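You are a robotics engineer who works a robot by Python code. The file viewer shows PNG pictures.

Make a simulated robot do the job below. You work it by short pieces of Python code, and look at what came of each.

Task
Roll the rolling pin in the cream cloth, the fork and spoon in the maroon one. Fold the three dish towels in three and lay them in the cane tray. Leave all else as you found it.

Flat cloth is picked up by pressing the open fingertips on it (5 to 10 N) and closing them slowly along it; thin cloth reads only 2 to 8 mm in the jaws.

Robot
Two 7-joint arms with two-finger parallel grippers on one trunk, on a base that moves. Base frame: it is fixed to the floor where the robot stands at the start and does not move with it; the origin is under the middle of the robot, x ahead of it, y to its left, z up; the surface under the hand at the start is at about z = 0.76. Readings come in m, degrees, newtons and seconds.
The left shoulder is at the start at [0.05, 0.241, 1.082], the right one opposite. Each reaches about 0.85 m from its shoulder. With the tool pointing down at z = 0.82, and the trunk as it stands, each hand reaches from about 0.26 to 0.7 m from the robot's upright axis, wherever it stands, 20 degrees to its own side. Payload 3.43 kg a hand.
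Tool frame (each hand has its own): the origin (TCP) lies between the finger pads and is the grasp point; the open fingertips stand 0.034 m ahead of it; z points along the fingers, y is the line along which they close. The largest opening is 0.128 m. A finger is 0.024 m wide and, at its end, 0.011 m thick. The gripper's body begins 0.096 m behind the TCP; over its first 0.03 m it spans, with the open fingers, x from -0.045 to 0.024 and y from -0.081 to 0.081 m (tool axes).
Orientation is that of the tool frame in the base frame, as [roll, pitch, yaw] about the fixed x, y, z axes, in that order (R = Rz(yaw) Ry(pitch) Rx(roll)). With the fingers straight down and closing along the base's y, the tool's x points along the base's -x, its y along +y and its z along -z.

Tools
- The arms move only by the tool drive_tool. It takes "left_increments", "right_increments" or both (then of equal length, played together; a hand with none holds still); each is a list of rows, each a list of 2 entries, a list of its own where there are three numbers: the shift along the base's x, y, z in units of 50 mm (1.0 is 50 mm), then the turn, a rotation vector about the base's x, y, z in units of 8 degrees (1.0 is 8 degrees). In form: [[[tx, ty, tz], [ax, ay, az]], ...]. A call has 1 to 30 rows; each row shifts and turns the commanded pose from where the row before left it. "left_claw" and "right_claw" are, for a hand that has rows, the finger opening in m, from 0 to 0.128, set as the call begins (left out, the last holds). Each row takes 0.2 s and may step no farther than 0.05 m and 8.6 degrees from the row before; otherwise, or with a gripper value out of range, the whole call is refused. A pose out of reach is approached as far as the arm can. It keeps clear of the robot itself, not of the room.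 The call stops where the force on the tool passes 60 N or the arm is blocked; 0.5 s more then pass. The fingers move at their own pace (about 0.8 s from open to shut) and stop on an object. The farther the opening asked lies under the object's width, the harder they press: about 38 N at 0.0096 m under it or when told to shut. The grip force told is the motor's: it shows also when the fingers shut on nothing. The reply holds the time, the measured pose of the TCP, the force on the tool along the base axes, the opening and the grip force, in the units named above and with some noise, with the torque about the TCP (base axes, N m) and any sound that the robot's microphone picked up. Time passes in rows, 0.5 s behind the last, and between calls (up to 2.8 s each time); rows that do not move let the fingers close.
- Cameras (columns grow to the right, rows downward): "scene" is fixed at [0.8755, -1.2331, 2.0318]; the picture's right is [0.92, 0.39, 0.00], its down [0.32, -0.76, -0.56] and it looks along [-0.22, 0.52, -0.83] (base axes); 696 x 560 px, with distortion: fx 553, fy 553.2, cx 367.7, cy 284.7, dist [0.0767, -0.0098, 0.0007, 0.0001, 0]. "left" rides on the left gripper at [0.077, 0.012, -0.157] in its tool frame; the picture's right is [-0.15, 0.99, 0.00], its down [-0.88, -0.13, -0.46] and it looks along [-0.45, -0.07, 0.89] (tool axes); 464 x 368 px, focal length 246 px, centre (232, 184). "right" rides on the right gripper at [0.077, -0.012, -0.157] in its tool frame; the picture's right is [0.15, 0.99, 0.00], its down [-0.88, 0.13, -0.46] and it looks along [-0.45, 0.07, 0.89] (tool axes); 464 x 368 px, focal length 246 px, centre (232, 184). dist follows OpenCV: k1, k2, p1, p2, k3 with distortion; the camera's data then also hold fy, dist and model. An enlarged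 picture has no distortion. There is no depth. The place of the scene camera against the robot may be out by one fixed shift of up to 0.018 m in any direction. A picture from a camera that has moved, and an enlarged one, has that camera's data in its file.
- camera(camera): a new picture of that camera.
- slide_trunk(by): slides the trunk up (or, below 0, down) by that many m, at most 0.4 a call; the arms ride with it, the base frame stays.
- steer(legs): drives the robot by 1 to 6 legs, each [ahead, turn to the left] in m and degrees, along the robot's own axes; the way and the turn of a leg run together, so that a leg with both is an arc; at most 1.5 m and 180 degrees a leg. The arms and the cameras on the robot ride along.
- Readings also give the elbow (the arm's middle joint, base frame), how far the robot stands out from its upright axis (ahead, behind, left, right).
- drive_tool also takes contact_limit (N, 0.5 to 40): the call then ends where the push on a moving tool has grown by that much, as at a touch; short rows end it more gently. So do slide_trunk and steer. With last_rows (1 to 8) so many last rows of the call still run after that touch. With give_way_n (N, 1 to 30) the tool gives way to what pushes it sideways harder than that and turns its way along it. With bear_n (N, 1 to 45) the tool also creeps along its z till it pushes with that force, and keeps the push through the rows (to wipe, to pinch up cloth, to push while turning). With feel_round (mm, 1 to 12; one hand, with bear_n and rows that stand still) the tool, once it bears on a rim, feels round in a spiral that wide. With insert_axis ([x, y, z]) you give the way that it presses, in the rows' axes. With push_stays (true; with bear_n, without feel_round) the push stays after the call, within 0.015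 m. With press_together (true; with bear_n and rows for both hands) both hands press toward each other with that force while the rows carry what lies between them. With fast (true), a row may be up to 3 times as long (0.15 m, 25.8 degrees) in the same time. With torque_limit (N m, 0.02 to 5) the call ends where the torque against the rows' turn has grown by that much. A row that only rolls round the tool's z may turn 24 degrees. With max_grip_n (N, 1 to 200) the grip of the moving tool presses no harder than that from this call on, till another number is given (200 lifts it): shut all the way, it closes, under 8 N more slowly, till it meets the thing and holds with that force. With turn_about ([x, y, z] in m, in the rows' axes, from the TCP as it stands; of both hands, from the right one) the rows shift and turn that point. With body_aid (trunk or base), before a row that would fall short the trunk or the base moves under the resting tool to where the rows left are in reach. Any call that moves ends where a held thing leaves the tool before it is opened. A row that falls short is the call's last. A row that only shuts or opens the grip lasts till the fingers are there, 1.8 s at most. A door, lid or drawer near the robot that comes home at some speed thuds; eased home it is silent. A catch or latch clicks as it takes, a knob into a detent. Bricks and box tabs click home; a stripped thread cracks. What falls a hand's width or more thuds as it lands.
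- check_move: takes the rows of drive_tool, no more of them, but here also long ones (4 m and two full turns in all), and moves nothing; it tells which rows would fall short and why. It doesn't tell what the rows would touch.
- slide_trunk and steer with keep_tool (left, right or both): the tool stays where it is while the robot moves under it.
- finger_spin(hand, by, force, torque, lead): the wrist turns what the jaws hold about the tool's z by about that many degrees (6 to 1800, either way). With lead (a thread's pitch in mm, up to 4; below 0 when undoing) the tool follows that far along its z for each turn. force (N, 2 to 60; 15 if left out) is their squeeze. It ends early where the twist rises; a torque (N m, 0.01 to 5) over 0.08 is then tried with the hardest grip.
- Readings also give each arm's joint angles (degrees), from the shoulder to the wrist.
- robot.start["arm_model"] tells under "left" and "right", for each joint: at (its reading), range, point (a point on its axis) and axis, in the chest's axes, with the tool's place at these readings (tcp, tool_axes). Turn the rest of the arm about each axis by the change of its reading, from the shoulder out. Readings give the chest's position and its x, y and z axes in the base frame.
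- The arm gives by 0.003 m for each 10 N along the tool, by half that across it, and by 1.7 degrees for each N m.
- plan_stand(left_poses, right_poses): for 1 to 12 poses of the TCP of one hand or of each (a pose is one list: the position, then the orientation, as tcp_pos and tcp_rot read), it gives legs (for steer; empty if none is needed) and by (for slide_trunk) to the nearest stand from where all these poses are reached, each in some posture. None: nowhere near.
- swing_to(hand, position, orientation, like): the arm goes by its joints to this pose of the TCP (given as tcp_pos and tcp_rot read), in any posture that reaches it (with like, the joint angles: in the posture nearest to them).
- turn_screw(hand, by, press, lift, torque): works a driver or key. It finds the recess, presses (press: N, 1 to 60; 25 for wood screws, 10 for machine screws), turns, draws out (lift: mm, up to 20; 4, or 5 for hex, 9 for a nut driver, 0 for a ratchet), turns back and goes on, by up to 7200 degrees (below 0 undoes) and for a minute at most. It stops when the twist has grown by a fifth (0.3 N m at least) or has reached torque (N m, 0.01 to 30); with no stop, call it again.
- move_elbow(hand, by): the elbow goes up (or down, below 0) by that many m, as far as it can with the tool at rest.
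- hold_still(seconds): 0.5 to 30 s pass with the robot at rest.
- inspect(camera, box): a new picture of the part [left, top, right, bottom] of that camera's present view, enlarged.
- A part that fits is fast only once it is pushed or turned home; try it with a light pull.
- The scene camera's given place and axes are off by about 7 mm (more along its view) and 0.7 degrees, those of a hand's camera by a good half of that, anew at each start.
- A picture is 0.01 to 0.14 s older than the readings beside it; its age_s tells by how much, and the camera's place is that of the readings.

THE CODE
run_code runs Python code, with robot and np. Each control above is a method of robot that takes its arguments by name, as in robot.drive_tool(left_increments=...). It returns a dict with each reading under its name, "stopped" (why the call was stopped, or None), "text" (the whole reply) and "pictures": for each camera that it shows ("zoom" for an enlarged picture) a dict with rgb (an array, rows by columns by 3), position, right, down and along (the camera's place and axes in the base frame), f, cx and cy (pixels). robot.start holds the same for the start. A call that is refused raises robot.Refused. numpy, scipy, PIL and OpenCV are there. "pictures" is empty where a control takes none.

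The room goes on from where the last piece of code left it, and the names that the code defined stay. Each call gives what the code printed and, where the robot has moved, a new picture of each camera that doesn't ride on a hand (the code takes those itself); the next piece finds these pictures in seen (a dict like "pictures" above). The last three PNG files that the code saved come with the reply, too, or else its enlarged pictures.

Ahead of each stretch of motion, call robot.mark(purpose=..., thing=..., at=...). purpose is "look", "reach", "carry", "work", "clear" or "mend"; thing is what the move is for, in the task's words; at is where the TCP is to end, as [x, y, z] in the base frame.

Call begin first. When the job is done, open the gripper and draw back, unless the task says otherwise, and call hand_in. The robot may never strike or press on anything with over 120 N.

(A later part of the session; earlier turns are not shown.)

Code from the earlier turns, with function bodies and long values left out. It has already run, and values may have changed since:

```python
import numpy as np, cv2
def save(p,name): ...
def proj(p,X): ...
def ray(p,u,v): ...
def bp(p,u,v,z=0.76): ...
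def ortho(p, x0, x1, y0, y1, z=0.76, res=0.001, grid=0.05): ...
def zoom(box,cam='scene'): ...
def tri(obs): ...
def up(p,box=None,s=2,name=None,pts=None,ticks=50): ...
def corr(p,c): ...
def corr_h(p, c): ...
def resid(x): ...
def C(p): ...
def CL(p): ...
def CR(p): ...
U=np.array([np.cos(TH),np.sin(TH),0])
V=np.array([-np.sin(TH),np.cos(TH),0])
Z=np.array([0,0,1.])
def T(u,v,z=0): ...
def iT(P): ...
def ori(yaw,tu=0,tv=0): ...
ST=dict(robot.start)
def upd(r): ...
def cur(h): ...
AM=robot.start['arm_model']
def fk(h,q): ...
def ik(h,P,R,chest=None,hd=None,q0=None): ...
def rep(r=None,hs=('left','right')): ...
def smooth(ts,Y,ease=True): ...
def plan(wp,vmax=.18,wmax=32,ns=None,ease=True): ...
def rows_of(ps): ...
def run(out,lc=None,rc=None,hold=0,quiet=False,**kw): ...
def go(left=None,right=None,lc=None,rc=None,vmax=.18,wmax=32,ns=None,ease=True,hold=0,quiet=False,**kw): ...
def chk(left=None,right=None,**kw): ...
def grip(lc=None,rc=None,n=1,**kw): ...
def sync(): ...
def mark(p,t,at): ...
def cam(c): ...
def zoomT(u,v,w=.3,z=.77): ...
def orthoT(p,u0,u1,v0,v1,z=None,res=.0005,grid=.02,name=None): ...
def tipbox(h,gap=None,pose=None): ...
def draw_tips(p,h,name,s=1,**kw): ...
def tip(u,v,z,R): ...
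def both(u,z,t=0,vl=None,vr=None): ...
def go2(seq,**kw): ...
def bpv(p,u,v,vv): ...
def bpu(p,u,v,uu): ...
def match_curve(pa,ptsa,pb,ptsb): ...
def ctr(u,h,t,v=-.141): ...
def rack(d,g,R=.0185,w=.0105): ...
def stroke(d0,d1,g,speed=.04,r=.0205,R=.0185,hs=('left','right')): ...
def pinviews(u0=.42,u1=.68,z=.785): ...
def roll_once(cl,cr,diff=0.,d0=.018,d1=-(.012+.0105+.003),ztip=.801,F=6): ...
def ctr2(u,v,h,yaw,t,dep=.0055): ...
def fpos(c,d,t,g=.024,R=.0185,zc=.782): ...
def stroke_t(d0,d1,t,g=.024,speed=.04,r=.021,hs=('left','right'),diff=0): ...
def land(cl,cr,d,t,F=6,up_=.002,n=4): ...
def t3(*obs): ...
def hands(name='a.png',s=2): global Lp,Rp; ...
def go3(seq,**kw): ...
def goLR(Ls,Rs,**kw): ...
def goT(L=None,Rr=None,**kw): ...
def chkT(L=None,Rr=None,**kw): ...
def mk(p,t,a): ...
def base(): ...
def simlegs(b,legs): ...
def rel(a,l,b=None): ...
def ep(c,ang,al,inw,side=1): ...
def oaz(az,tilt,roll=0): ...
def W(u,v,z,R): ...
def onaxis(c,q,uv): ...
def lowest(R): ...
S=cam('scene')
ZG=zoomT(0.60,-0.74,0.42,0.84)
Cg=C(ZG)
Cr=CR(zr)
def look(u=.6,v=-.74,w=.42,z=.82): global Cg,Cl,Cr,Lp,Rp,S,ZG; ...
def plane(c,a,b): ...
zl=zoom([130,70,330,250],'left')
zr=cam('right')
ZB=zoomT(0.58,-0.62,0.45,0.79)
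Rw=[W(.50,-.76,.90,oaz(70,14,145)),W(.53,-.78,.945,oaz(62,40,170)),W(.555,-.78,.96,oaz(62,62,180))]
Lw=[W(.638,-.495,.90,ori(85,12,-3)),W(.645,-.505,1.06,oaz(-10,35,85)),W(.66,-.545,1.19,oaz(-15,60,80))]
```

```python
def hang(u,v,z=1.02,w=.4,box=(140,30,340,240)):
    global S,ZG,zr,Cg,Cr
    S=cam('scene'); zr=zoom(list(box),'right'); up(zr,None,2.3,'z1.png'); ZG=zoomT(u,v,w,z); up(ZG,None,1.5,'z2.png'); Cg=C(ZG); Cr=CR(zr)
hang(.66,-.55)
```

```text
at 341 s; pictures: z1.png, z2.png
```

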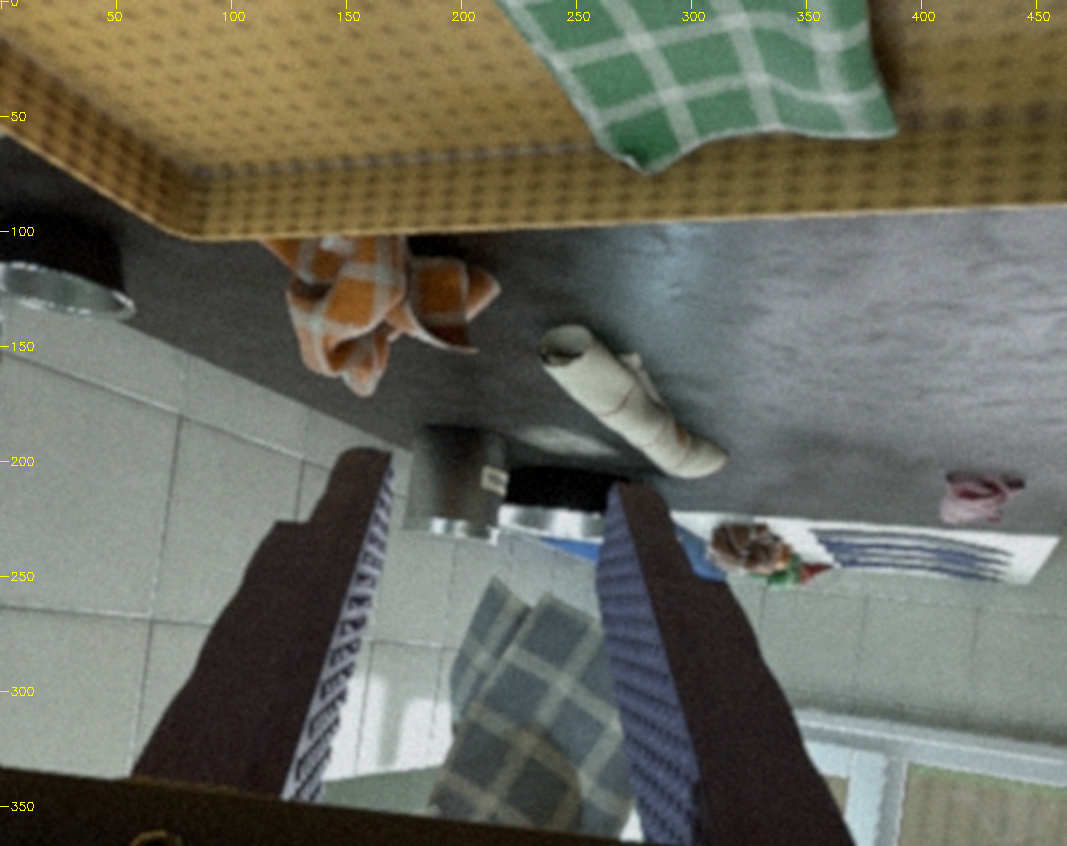

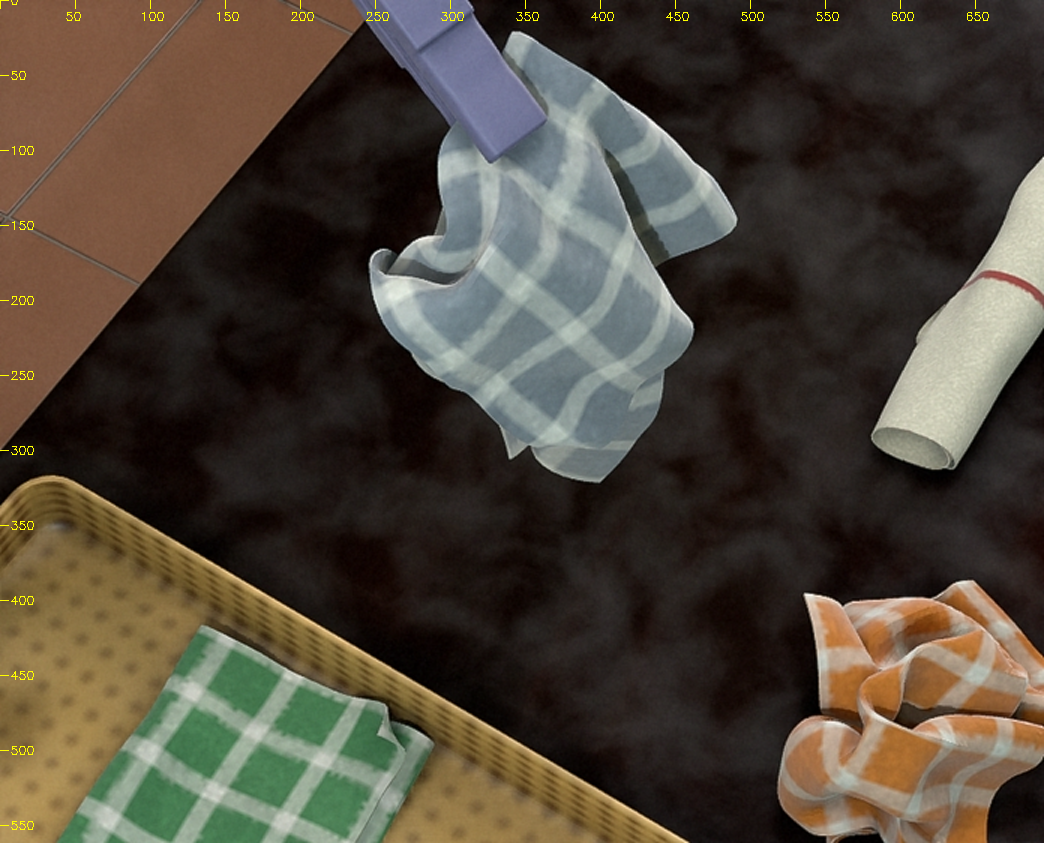

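```python
rep()
```

```text
left uvz [ 0.6306 -0.5383  1.2072] x [0.34 0.93 0.15] z [ 0.84 -0.22 -0.5 ] F [0.9 0.7 0.6] gap 0.0022 gf 38.2 q [147.6, 40.9, -108.1, 113.0, 85.3, -61.1, -35.5]
right uvz [ 0.5405 -0.806   0.976 ] x [-0.22 -0.42 -0.88] z [ 0.42  0.78 -0.47] F [-0.7  1.4 -0.7] gap 0.0454 gf 0.1 q [56.1, 81.3, -52.9, 129.3, 112.4, -37.2, -27.4]
at 341 s; pictures: none, as the robot has not moved
```

```python
S=cam('scene'); up(S,None,1.5,'s.png')
hang(.66,-.545,1.08,.35,(140,100,340,300))
Lp=cam('left'); Rp=cam('right')
print(zr['rgb'].shape, ZG['rgb'].shape)
```

```text
(368, 464, 3) (562, 696, 3)
at 341 s; pictures: s.png, z1.png, z2.png
```

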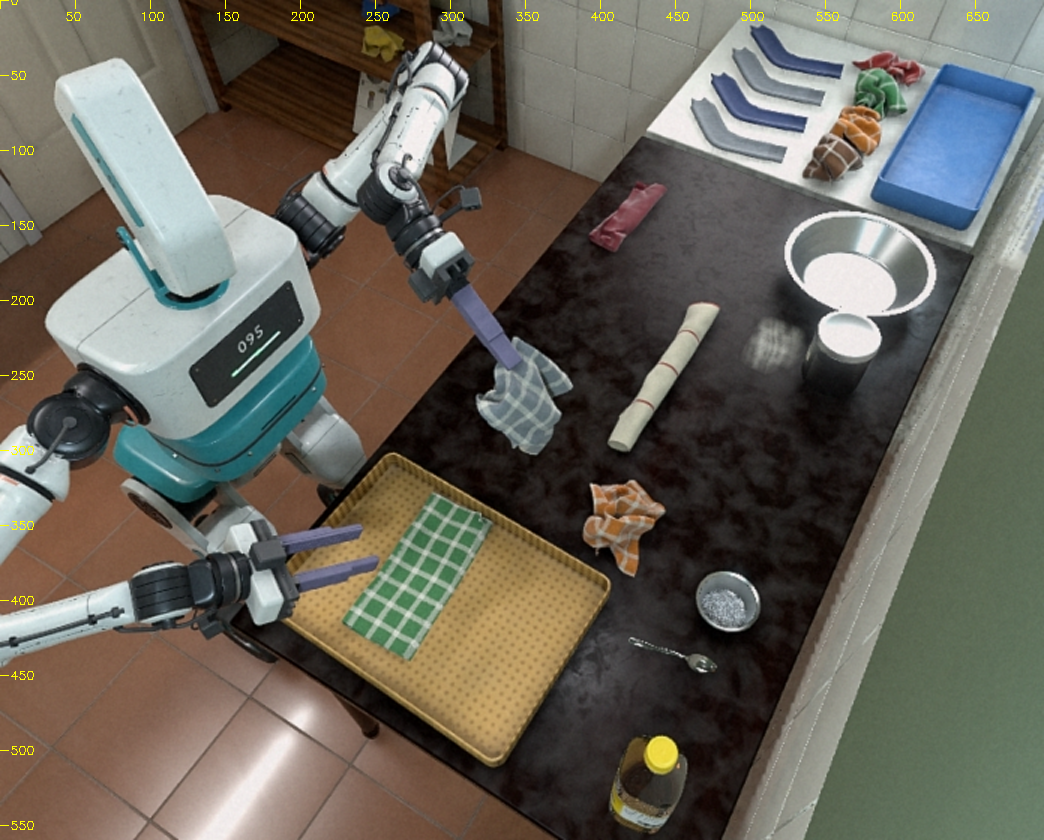

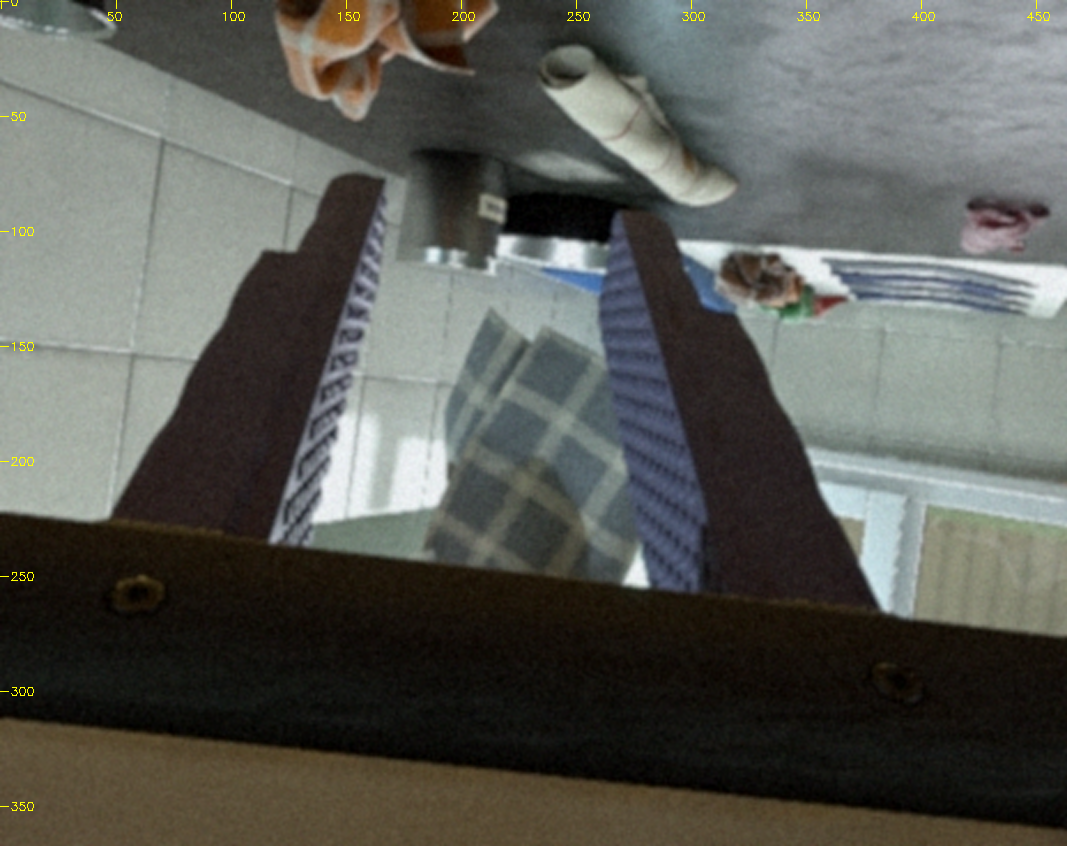

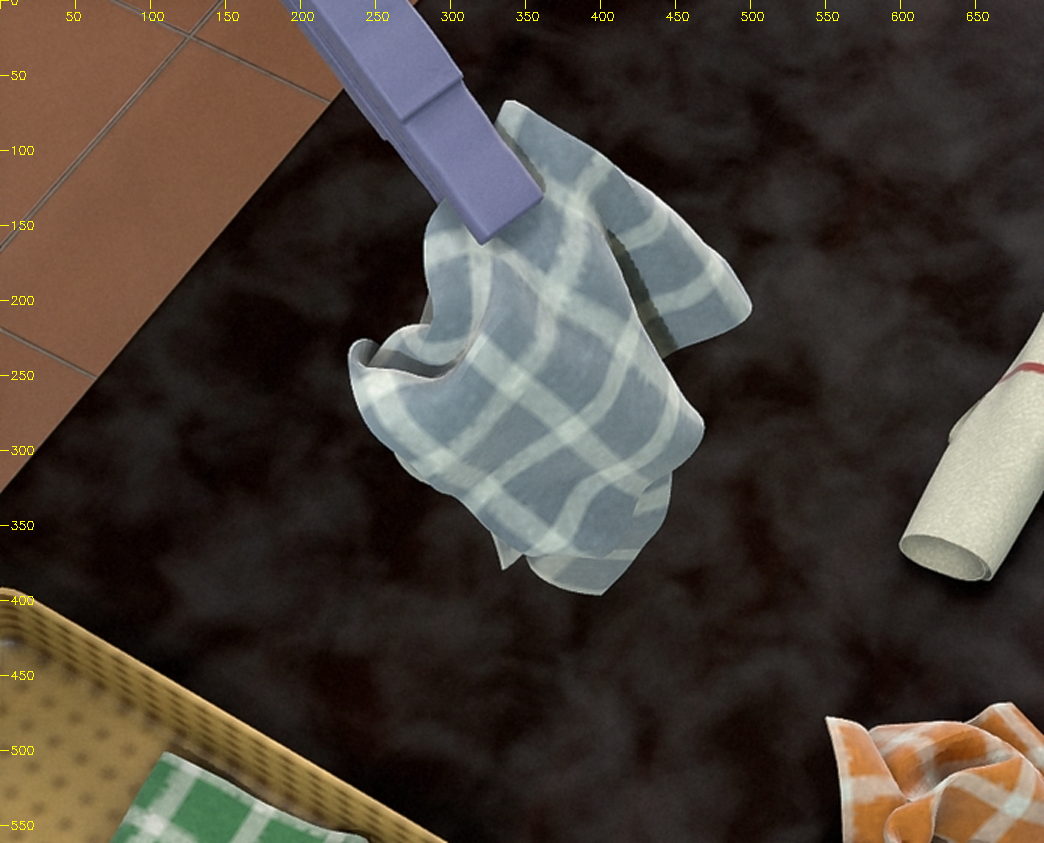

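```python
for a in [(213,134),(236,141),(228,147),(262,155)]:
    for b in [(335,379),(402,396),(352,372),(425,366),(501,207)]:
        print(a,b,t3((Cr,)+a,(Cg,)+b))
up(Lp,None,2,'a.png'); up(Rp,None,2,'b.png')
```

```text
(213, 134) (335, 379) (array([ 0.6515, -0.5407,  0.9607]), np.float64(0.011))
(213, 134) (402, 396) (array([ 0.6739, -0.5182,  0.9526]), np.float64(0.0016))
(213, 134) (352, 372) (array([ 0.6563, -0.5312,  0.9599]), np.float64(0.0106))
(213, 134) (425, 366) (array([ 0.6789, -0.4981,  0.9535]), np.float64(0.0029))
(213, 134) (501, 207) (array([ 0.6914, -0.4102,  0.9643]), np.float64(0.0331))
(236, 141) (335, 379) (array([ 0.6396, -0.5321,  0.9588]), np.float64(0.0006))
(236, 141) (402, 396) (array([ 0.6612, -0.5099,  0.951 ]), np.float64(0.014))
(236, 141) (352, 372) (array([ 0.6441, -0.5224,  0.9579]), np.float64(0.0013))
(236, 141) (425, 366) (array([ 0.6658, -0.489 ,  0.9516]), np.float64(0.0101))
(236, 141) (501, 207) (array([ 0.6766, -0.3959,  0.9609]), np.float64(0.0182))
(228, 147) (335, 379) (array([ 0.6441, -0.5373,  0.9669]), np.float64(0.0009))
(228, 147) (402, 396) (array([ 0.6658, -0.5155,  0.9596]), np.float64(0.0123))
(228, 147) (352, 372) (array([ 0.6486, -0.5278,  0.9661]), np.float64(0.0002))
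(228, 147) (425, 366) (array([ 0.6705, -0.495 ,  0.9606]), np.float64(0.0083))
(228, 147) (501, 207) (array([ 0.6819, -0.4043,  0.9714]), np.float64(0.0199))
(262, 155) (335, 379) (array([ 0.6258, -0.526 ,  0.9627]), np.float64(0.0156))
(262, 155) (402, 396) (array([ 0.6465, -0.5049,  0.9558]), np.float64(0.03))
(262, 155) (352, 372) (array([ 0.63  , -0.5163,  0.9619]), np.float64(0.0167))
(262, 155) (425, 366) (array([ 0.6505, -0.4832,  0.9564]), np.float64(0.0267))
(262, 155) (501, 207) (array([ 0.659 , -0.3852,  0.9649]), np.float64(0.0013))
at 341 s; pictures: a.png, b.png
```

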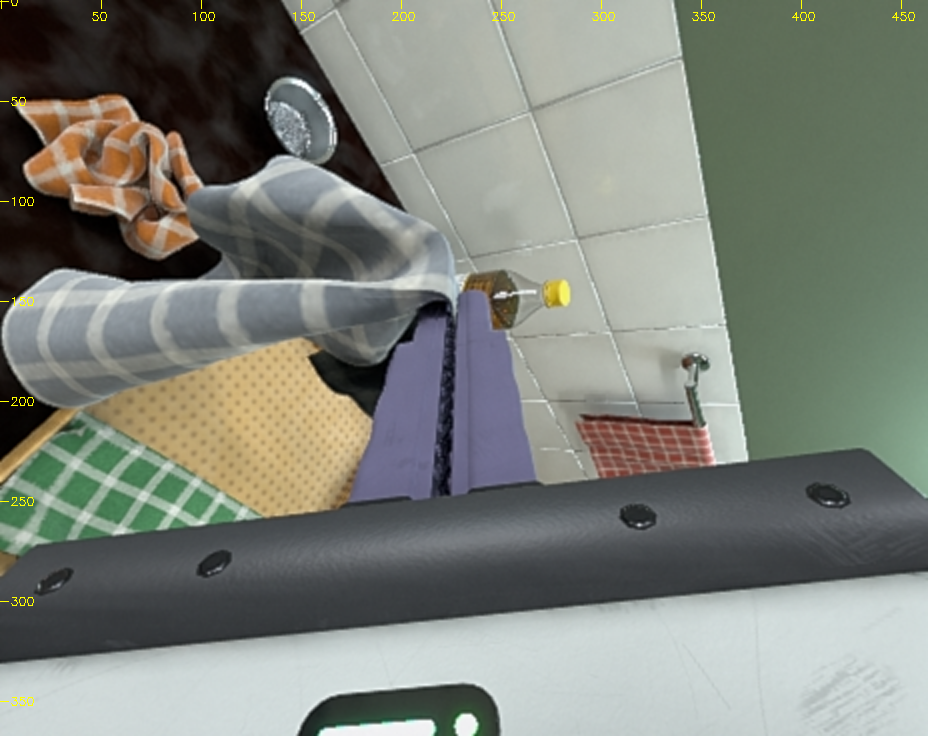

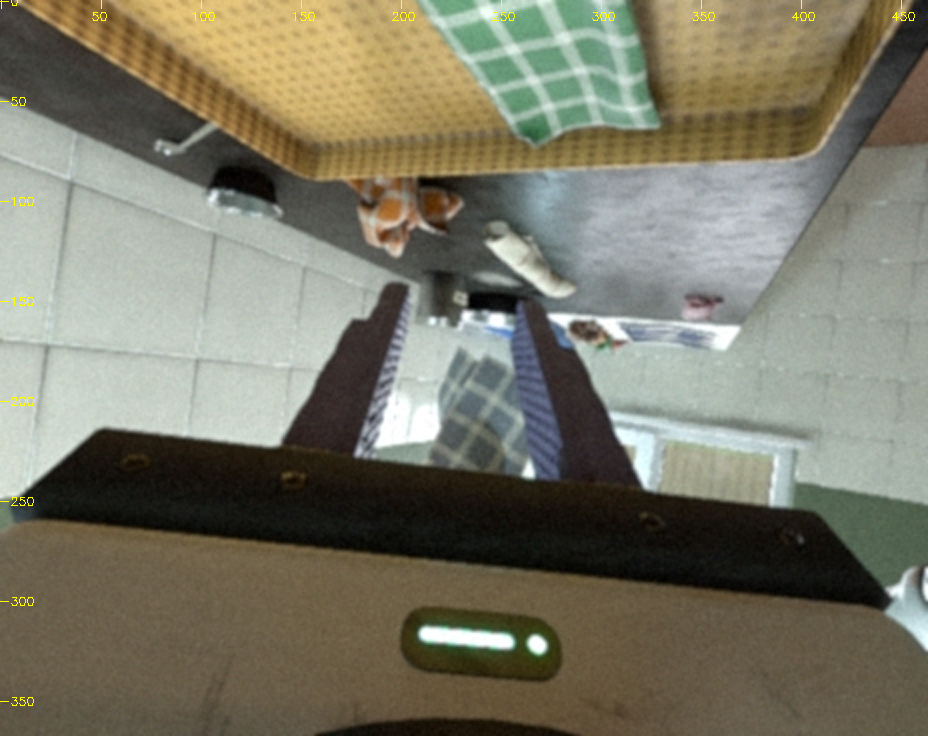

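```python
zr=zoom([200,155,290,240],'right'); up(zr,None,2.2,'z1.png'); Cr=CR(zr)
ZG=zoomT(.65,-.53,.2,1.0); up(ZG,None,1.5,'z2.png'); Cg=C(ZG)
print(iT(zr['position']), iT(S['position']))
```

```text
[ 0.4686 -0.9657  0.9809] [ 1.0328 -1.1047  2.0318]
at 341 s; pictures: z1.png, z2.png
```

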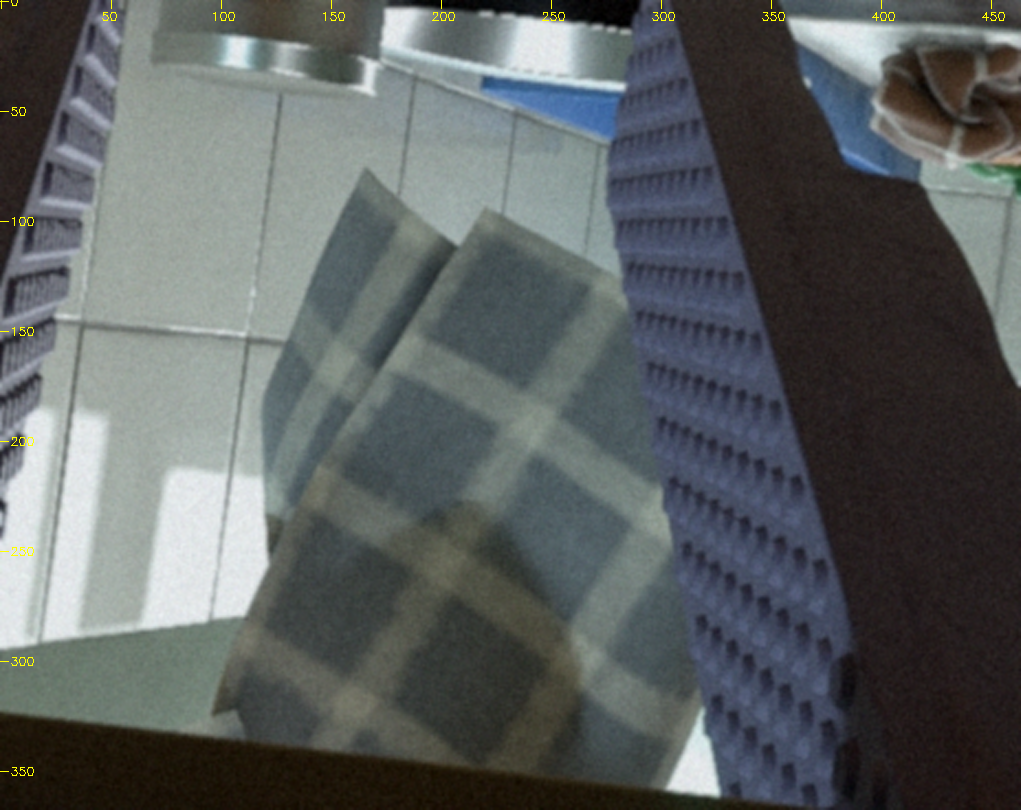

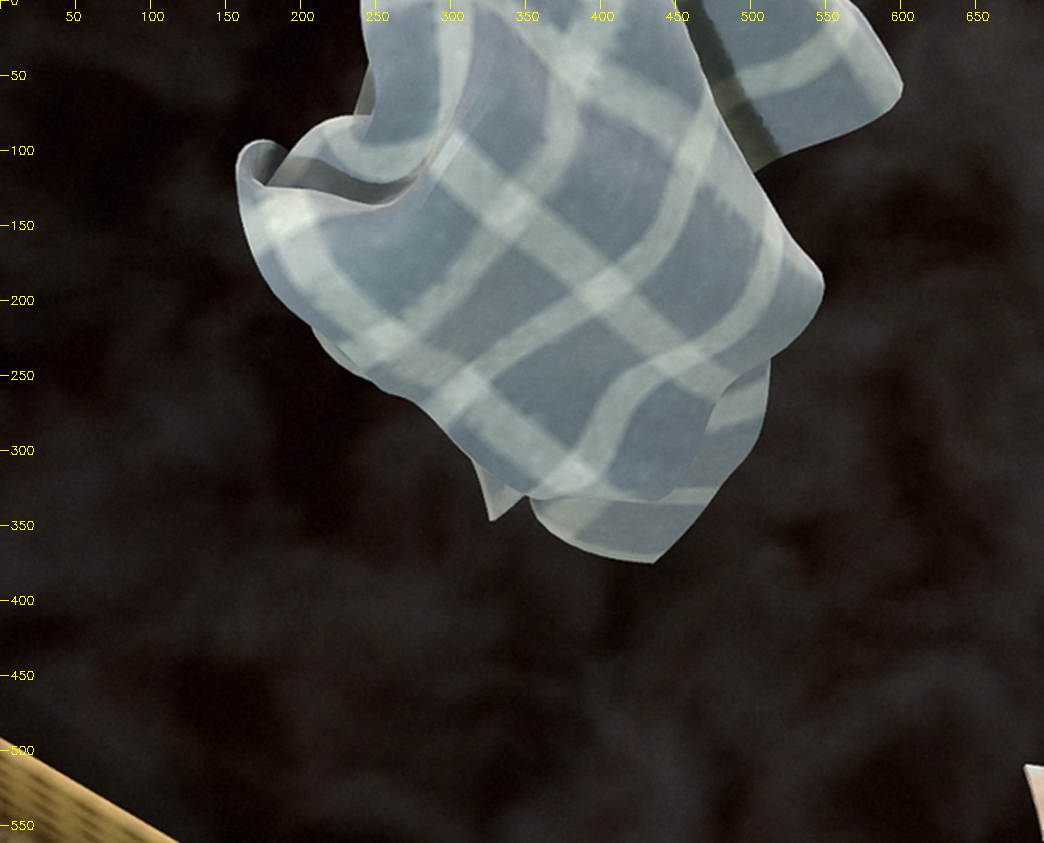

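```python
def rayT(c,x,y):
    a=iT(bp(c,x,y,0.5)) if False else None
print(zr['f'],ZG['f'])
print('B',t3((Cr,221,95),(Cg,327,347)),'A',t3((Cr,166,76),(Cg,436,375)))
```

```text
1062.9 3842.0
B (array([ 0.6394, -0.5322,  0.9591]), np.float64(0.0011)) A (array([ 0.6735, -0.5186,  0.9522]), np.float64(0.0014))
at 341 s; pictures: none, as the robot has not moved
```

```python
def ldir(ca,a0,a1,cb,b0,b1):
    na=np.cross(ray(ca,*a0),ray(ca,*a1)); nb=np.cross(ray(cb,*b0),ray(cb,*b1))
    d=np.cross(na,nb); d/=np.linalg.norm(d)
    X,_=tri([(ca,*a0),(cb,*b0)])
    if (proj(ca,X+.01*d)-proj(ca,X))@(np.array(a1)-np.array(a0))<0: d=-d
    return np.array([d@U,d@V,d@Z])
h1=ldir(Cr,(221,95),(187,150),Cg,(327,347),(352,329)); h2=ldir(Cr,(221,95),(272,122),Cg,(327,347),(315,305))
n=np.cross(h1,h2); print('B',h1,h2,h1@h2,n/np.linalg.norm(n))
h1=ldir(Cr,(166,76),(140,125),Cg,(436,375),(470,338)); h2=ldir(Cr,(166,76),(190,100),Cg,(436,375),(395,367))
n=np.cross(h1,h2); print('A',h1,h2,h1@h2,n/np.linalg.norm(n))
d=np.linalg.norm(T(.64,-.53,1.0)-zr['position']); print(d, 75.8/1063*d, np.hypot(55,30)/1063*d)
```

```text
B [0.5278 0.3511 0.7734] [-0.709   0.63    0.3168] 0.09199045125077776 [-0.3776 -0.7186  0.584 ]
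A [ 0.3655 -0.0402  0.9299] [-0.752  -0.5179  0.4078] 0.125148626603348 [ 0.4689 -0.8551 -0.2213]
0.4686018972350809 0.03341488599286842 0.02761789719216092
at 341 s; pictures: none, as the robot has not moved
```

```python
for az,tl in [(-90,60),(-105,60),(-115,55),(-125,45)]:
    for u in (.5,.56):
        print('L',az,tl,u, chk(left=[W(u,-.60,1.23,oaz(az,tl,80))]))
for az,tl in [(90,95),(100,95),(100,105),(110,100)]:
    R_=oaz(az,tl,180)
    print('R',az,tl,lowest(R_), chk(right=[W(.58,-.72,1.0,R_),W(.56,-.60,1.01,R_)]))
```

```text
13 rows: every row is in reach
L -90 60 0.5 None
13 rows: every row is in reach
L -90 60 0.56 None
15 rows: every row is in reach
L -105 60 0.5 None
15 rows: every row is in reach
L -105 60 0.56 None
17 rows: every row is in reach
L -115 55 0.5 None
17 rows: every row is in reach
L -115 55 0.56 None
19 rows: every row is in reach
L -125 45 0.5 None
19 rows: left hand would fall short: row 18 (row 18: joint 6, 7 at its end (1 is at the shoulder); short by 0.002 m and 3.0 degrees; the last pose is in reach with the trunk moved by 0.1 m; with body_aid the robot looks for a place from which the rows are in reach)
L -125 45 0.56 None
11 rows: every row is in reach
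R 90 95 [ 0.03  -0.181 -0.116] None
12 rows: every row is in reach
R 100 95 [ 0.061 -0.173 -0.116] None
13 rows: every row is in reach
R 100 105 [ 0.057 -0.15  -0.146] None
14 rows: every row is in reach
R 110 100 [ 0.086 -0.149 -0.131] None
at 341 s; pictures: scene
```

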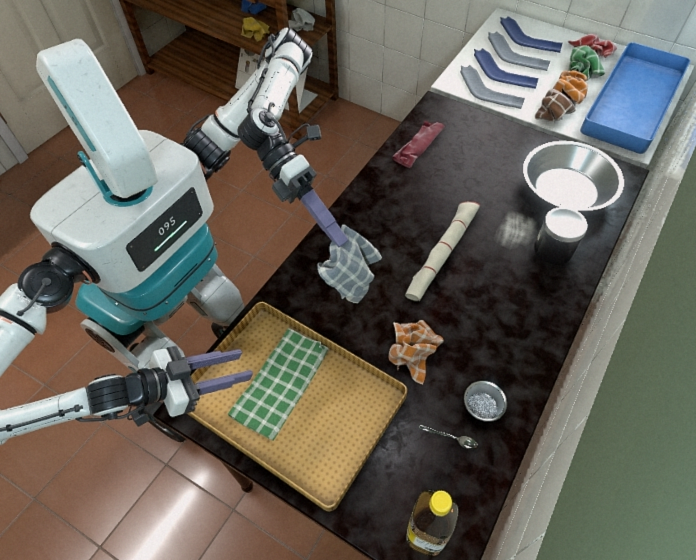

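```python
Lw=[W(.54,-.60,1.24,oaz(-118,60,80))]; Rw=[W(.582,-.715,1.005,oaz(102,100,180))]
chk(left=Lw,right=Rw)
```

```text
17 rows: every row is in reach
at 341 s; pictures: scene
```

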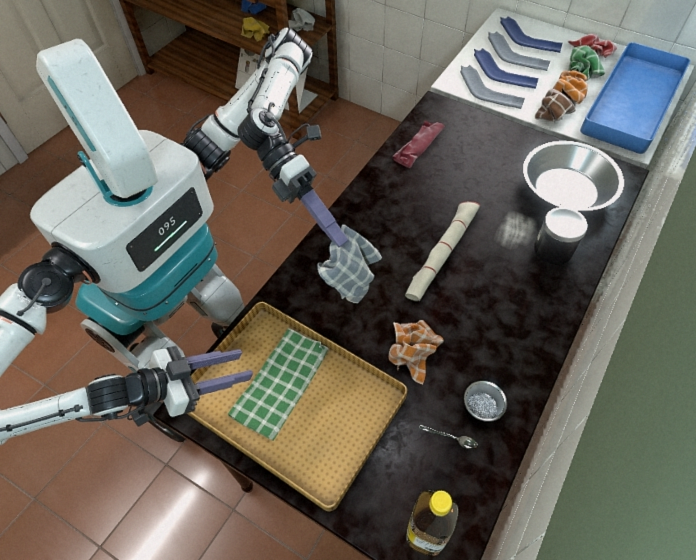

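```python
mark('reach','corner of the blue dish towel',Rw[-1][0])
r=go(left=Lw,right=Rw,rc=.038)
```

```text
left uvz [ 0.5534 -0.5746  1.2563] x [ 0.83 -0.54  0.15] z [-0.41 -0.76 -0.5 ] F [ 0.4 -1.4 -1.5] gap 0.0022 gf 37.9 q [109.3, 24.3, -61.2, 52.7, 146.4, -107.1, -153.7]
right uvz [ 0.5887 -0.7473  0.9999] x [-0.03  0.17 -0.99] z [-0.21  0.96  0.17] F [2.  1.2 0.8] gap 0.0382 gf 0.0 q [42.2, 33.4, -29.6, 78.8, 143.3, -82.3, -76.5]
t 344.3 ["left joints allow a turn about the tool's z of: [20.0, -330.0]", "right joints allow a turn about the tool's z of: [260.0, -110.0]"]
at 344 s; pictures: scene
```

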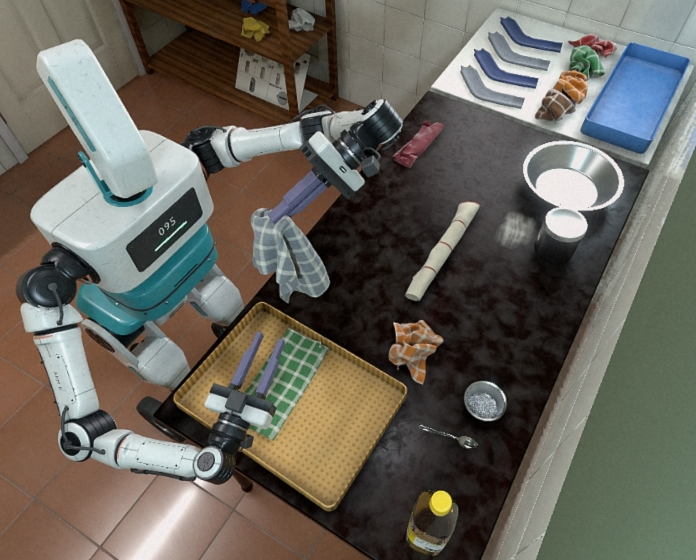

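```python
hang(.55,-.61,1.08,.3,(140,70,340,250))
```

```text
at 345 s; pictures: z1.png, z2.png
```

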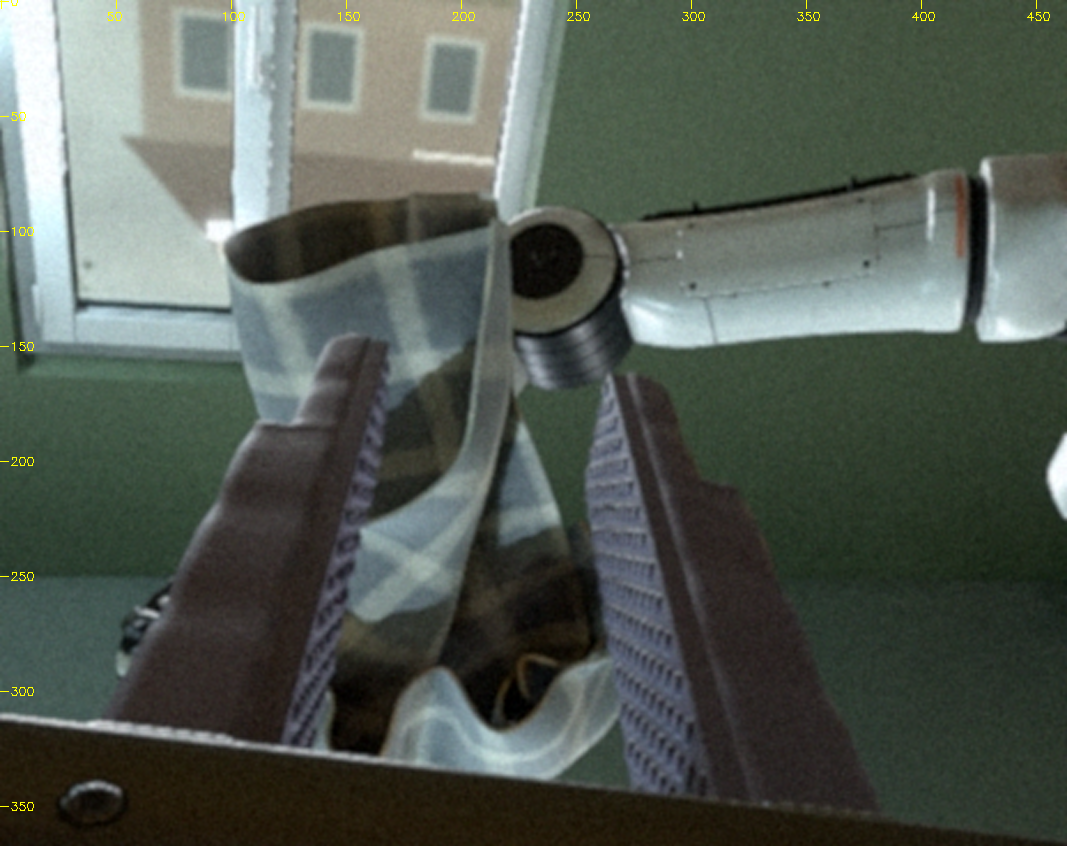

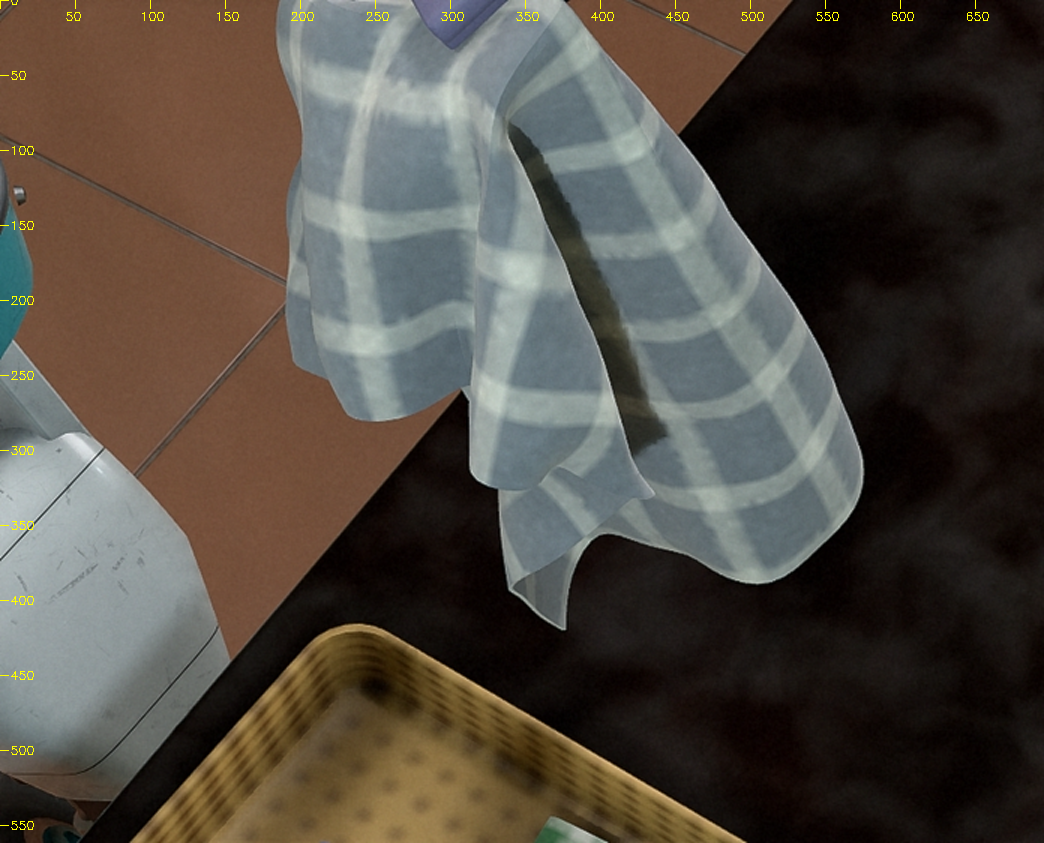

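```python
zr=zoom([190,90,280,190],'right'); up(zr,None,2.2,'z1.png'); Cr=CR(zr)
ZG=zoomT(.56,-.61,.16,1.03); up(ZG,None,1.5,'z2.png'); Cg=C(ZG)
```

```text
at 345 s; pictures: z1.png, z2.png
```

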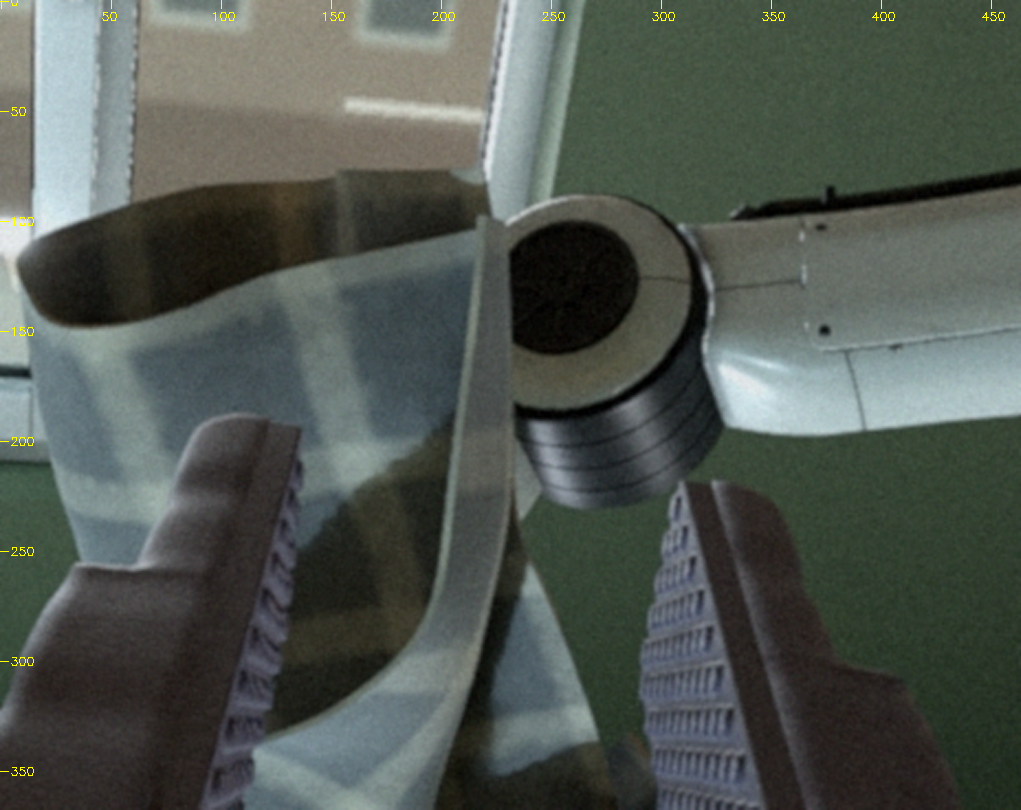

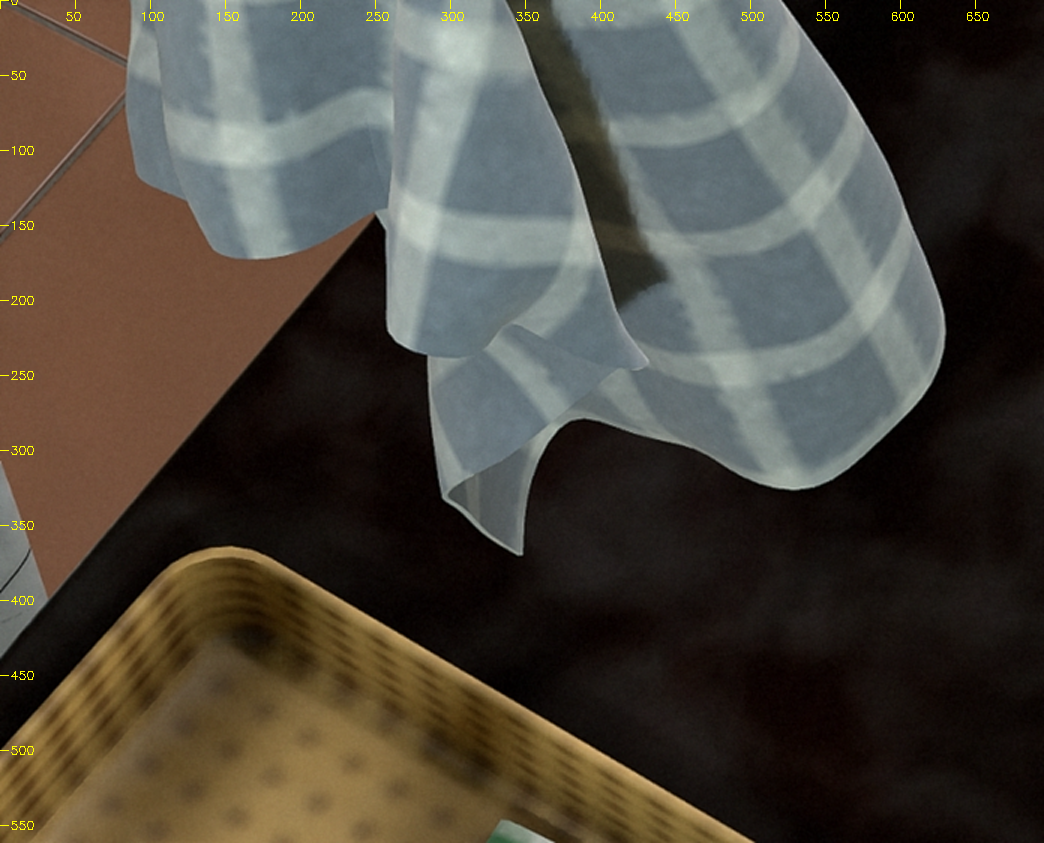

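```python
print('A',t3((Cr,219,98),(Cg,347,370)))
match_curve(Cr,[(214,130),(209,180),(203,230),(197,270),(185,298),(160,320),(120,337)],Cg,[(347,370),(320,352),(295,332),(330,305),(375,275),(415,245),(432,243)])
print()
match_curve(Cg,[(349,345),(352,320),(365,290),(385,278),(440,292),(530,325)],Cr,[(219,98),(226,101),(232,106),(215,105),(170,115),(120,125),(80,143),(40,147),(10,125)])
```

```text
A (array([ 0.5639, -0.6251,  1.0044]), np.float64(0.0013))
(214, 130) [ 0.5635 -0.6287  1.0139] 0.0
(209, 180) [ 0.5642 -0.6347  1.0281] 0.0
(203, 230) [ 0.565  -0.6405  1.0429] 0.0
(197, 270) [ 0.5667 -0.6455  1.0547] 0.0005
(185, 298) [ 0.5705 -0.6494  1.0629] 0.0008
(160, 320) [ 0.5777 -0.653   1.0696] 0.0
(120, 337) [ 0.5907 -0.6566  1.0738] 0.0

(349, 345) [ 0.5629 -0.6195  1.0099] 0.0
(352, 320) [ 0.5585 -0.6117  1.0106] 0.0
(365, 290) [ 0.5581 -0.6031  1.0164] 0.0
(385, 278) [ 0.5627 -0.598   1.0203] 0.0
(440, 292) [ 0.5836 -0.5967  1.0271] 0.0
(530, 325) [ 0.6182 -0.5967  1.0359] 0.0
at 345 s; pictures: none, as the robot has not moved
```

```python
print(AM['right']['range'])
print('elbow',iT(np.array(ST['right_elbow'])) if 'right_elbow' in ST else [k for k in ST])
Lw=[W(.515,-.60,1.315,oaz(-118,60,80))]
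for tl in (120,128,135,142):
    R_=oaz(98,tl,180); d=np.array([(R_.apply([0,0,1]))@a for a in (U,V,Z)])
    p=np.array([.536,-.610,1.1015])
    print(tl,lowest(R_),ik('right',*W(*p,R_)))
    chk(left=Lw,right=[W(*(p-.06*d),R_)])
for u,z,tu in [(.70,1.1,0),(.66,.9,0),(.78,.80,-20),(.70,.80,20),(.66,.775,25),(.40,.9,0),(.42,.80,20),(.52,.775,-25)]:
    print(u,z,tu,ik('right',*W(u,-.84,z,ori(90,tu,35)),q0=[42,33,-30,79,143,-60,110]),ik('right',*W(u,-.84,z,ori(270,tu,35))))
```

```text
[[-66.0, 170.0], [-23.0, 147.0], [-147.0, 147.0], [2.0, 144.0], [-164.0, 164.0], [-115.0, 115.0], [-172.0, 172.0]]
elbow [ 0.3528 -1.0492  0.897 ]
120 [-0.014 -0.118 -0.182] (array([ 32.,  20., -29., 100., 145., -55., -76.]), np.float64(0.0), np.float64(0.0))
4 rows: every row is in reach
128 [-0.017 -0.091 -0.196] (array([ 28.,  15., -27.,  98., 148., -57., -82.]), np.float64(0.0), np.float64(0.0))
5 rows: every row is in reach
135 [ 0.039 -0.059 -0.205] (array([ 25.,   9., -26.,  95., 150., -60., -87.]), np.float64(0.0), np.float64(0.0))
6 rows: every row is in reach
142 [ 0.035 -0.034 -0.211] (array([ 23.,   4., -26.,  92., 153., -62., -92.]), np.float64(0.0), np.float64(0.0))
7 rows: every row is in reach
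0.7 1.1 0 (array([ 107.,   24.,  -63.,   32.,  107., -112.,  112.]), np.float64(0.0), np.float64(0.0)) (array([ 107.,   24.,  -63.,   32.,  107., -112.,  -67.]), np.float64(0.0), np.float64(0.0))
0.66 0.9 0 (array([ 73.,  44., -53.,  75., 102., -94., 120.]), np.float64(0.0), np.float64(0.0)) (array([ 71.,  42., -49.,  75., 100., -96., -60.]), np.float64(0.0), np.float64(0.0))
0.78 0.8 -20 (array([ 83.,  12., -73.,   8., 107., -99.,  89.]), np.float64(65.0), np.float64(9.6)) (array([ 83.,  12., -73.,   8., 107., -99., -91.]), np.float64(64.9), np.float64(9.6))
0.7 0.8 20 (array([ 53.,  49., -49.,  88.,  89., -66., 114.]), np.float64(0.0), np.float64(0.0)) (array([ 50.,  47., -44.,  88.,  86., -69., -66.]), np.float64(0.0), np.float64(0.0))
0.66 0.775 25 (array([ 40.,  56., -44., 101.,  83., -57., 118.]), np.float64(0.0), np.float64(0.0)) (array([ 35.,  53., -37., 101.,  80., -61., -63.]), np.float64(0.0), np.float64(0.0))
0.4 0.9 0 (array([ 41.,  91., -31., 137., 122., -71., 133.]), np.float64(0.0), np.float64(0.0)) (array([ 41.,  91., -32., 137., 122., -71., -47.]), np.float64(0.0), np.float64(0.0))
0.42 0.8 20 (array([  -8.,   18.,   26.,  141.,   70., -112.,  111.]), np.float64(17.5), np.float64(2.6)) (array([ 14., 103., -43., 141., 101., -25., -62.]), np.float64(17.6), np.float64(2.6))
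0.52 0.775 -25 (array([ 55.,  48., -56.,  82., 109., -99., 121.]), np.float64(0.0), np.float64(0.0)) (array([  52.,   46.,  -51.,   82.,  107., -101.,  -59.]), np.float64(0.0), np.float64(0.0))
at 345 s; pictures: scene
```

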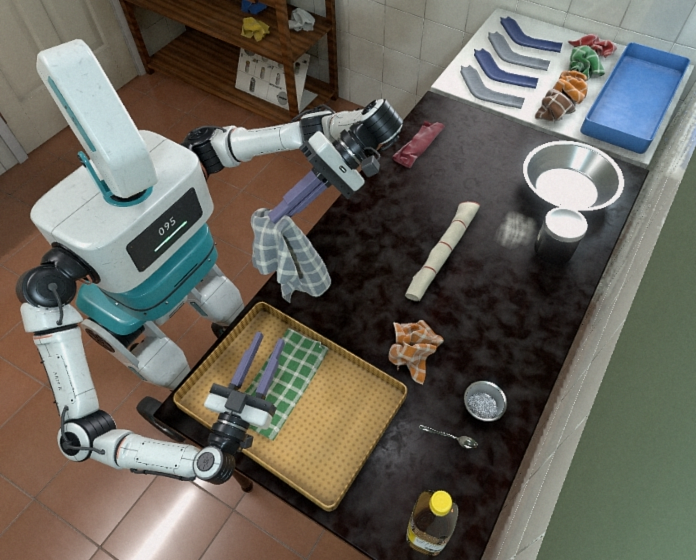

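```python
def links(h,q):
    p,Rm,pts=fk(h,q); A=np.array(ST['chest axes']).T; c=np.array(ST['chest position'])
    return [iT(c+A@pts[i]).round(3) for i in (3,5)]
print(links('right',ST['right_joint angles']))
Lw=[W(.49,-.60,1.345,oaz(-118,60,80))]
for tl in (125,132,138):
    R_=oaz(98,tl,180); d=np.array([(R_.apply([0,0,1]))@a for a in (U,V,Z)])
    p=np.array([.511,-.610,1.1315])
    q=ik('right',*W(*(p-.05*d),R_))[0]; print(tl,q,links('right',q))
    chk(left=Lw,right=[W(*(p-.05*d),R_)])
```

```text
[array([ 0.353, -1.05 ,  0.897]), array([ 0.638, -0.975,  0.96 ])]
125 [ 25.  23. -24. 104. 150. -58. -78.] [array([ 0.302, -1.   ,  0.828]), array([ 0.547, -0.871,  0.943])]
4 rows: every row is in reach
132 [ 22.  17. -23. 102. 152. -60. -83.] [array([ 0.292, -0.97 ,  0.811]), array([ 0.545, -0.848,  0.92 ])]
6 rows: every row is in reach
138 [ 19.  12. -24.  99. 153. -62. -88.] [array([ 0.28 , -0.943,  0.799]), array([ 0.539, -0.82 ,  0.889])]
7 rows: every row is in reach
at 345 s; pictures: scene
```

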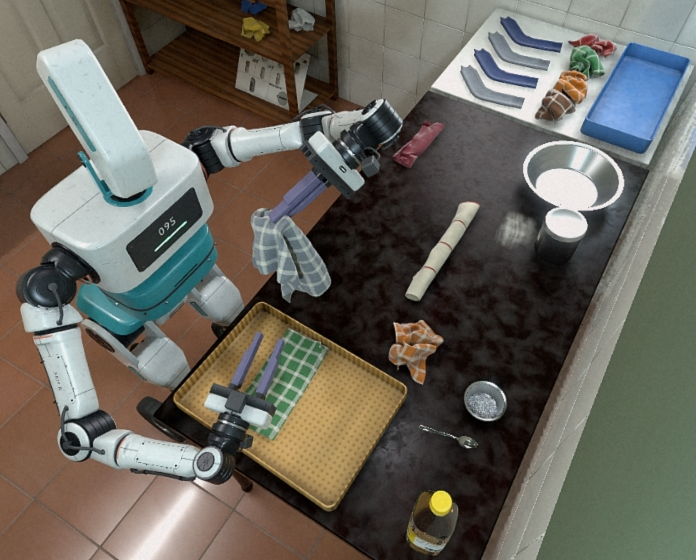

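```python
R_=oaz(98,128,180); dA=np.array([(R_.apply([0,0,1]))@a for a in (U,V,Z)])
p=np.array([.511,-.610,1.1315])
Lw=[W(.49,-.60,1.345,oaz(-118,60,80))]; Rw=[W(*(p-.06*dA),R_)]
mark('reach','corner of the blue dish towel',Rw[-1][0])
r=go(left=Lw,right=Rw,vmax=.11,wmax=25)
print(iT(np.array(ST['right_elbow'])))
```

```text
left uvz [ 0.5026 -0.574   1.3625] x [ 0.83 -0.54  0.15] z [-0.41 -0.76 -0.5 ] F [ 0.3 -0.5 -3.5] gap 0.0022 gf 38.1 q [121.8, 17.3, -54.7, 39.5, 146.9, -114.6, -143.4]
right uvz [ 0.5208 -0.6834  1.0742] x [-0.09  0.61 -0.79] z [-0.11  0.78  0.61] F [0.7 0.6 1.8] gap 0.0382 gf 0.0 q [21.0, 16.0, -17.8, 102.9, 144.2, -62.6, -75.4]
t 346.9 ["left joints allow a turn about the tool's z of: [30.0, -320.0]", "right joints allow a turn about the tool's z of: [260.0, -110.0]"]
[ 0.288  -0.9661  0.809 ]
at 347 s; pictures: scene
```

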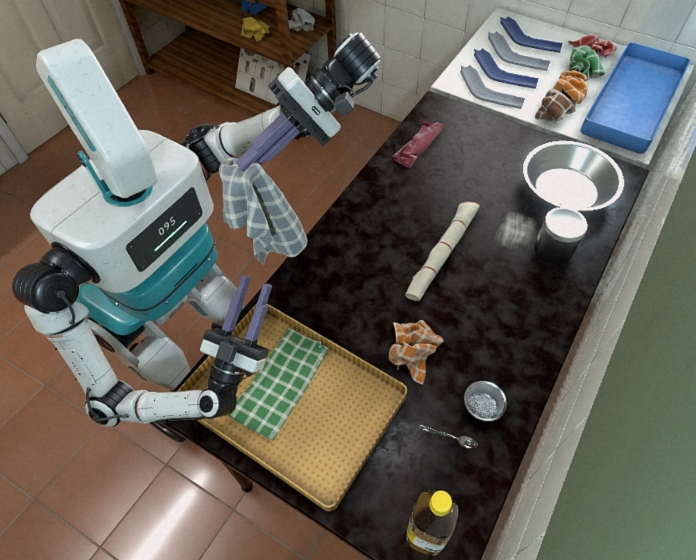

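```python
hang(.51,-.62,1.12,.2,(160,70,310,220))
```

```text
at 349 s; pictures: z1.png, z2.png
```

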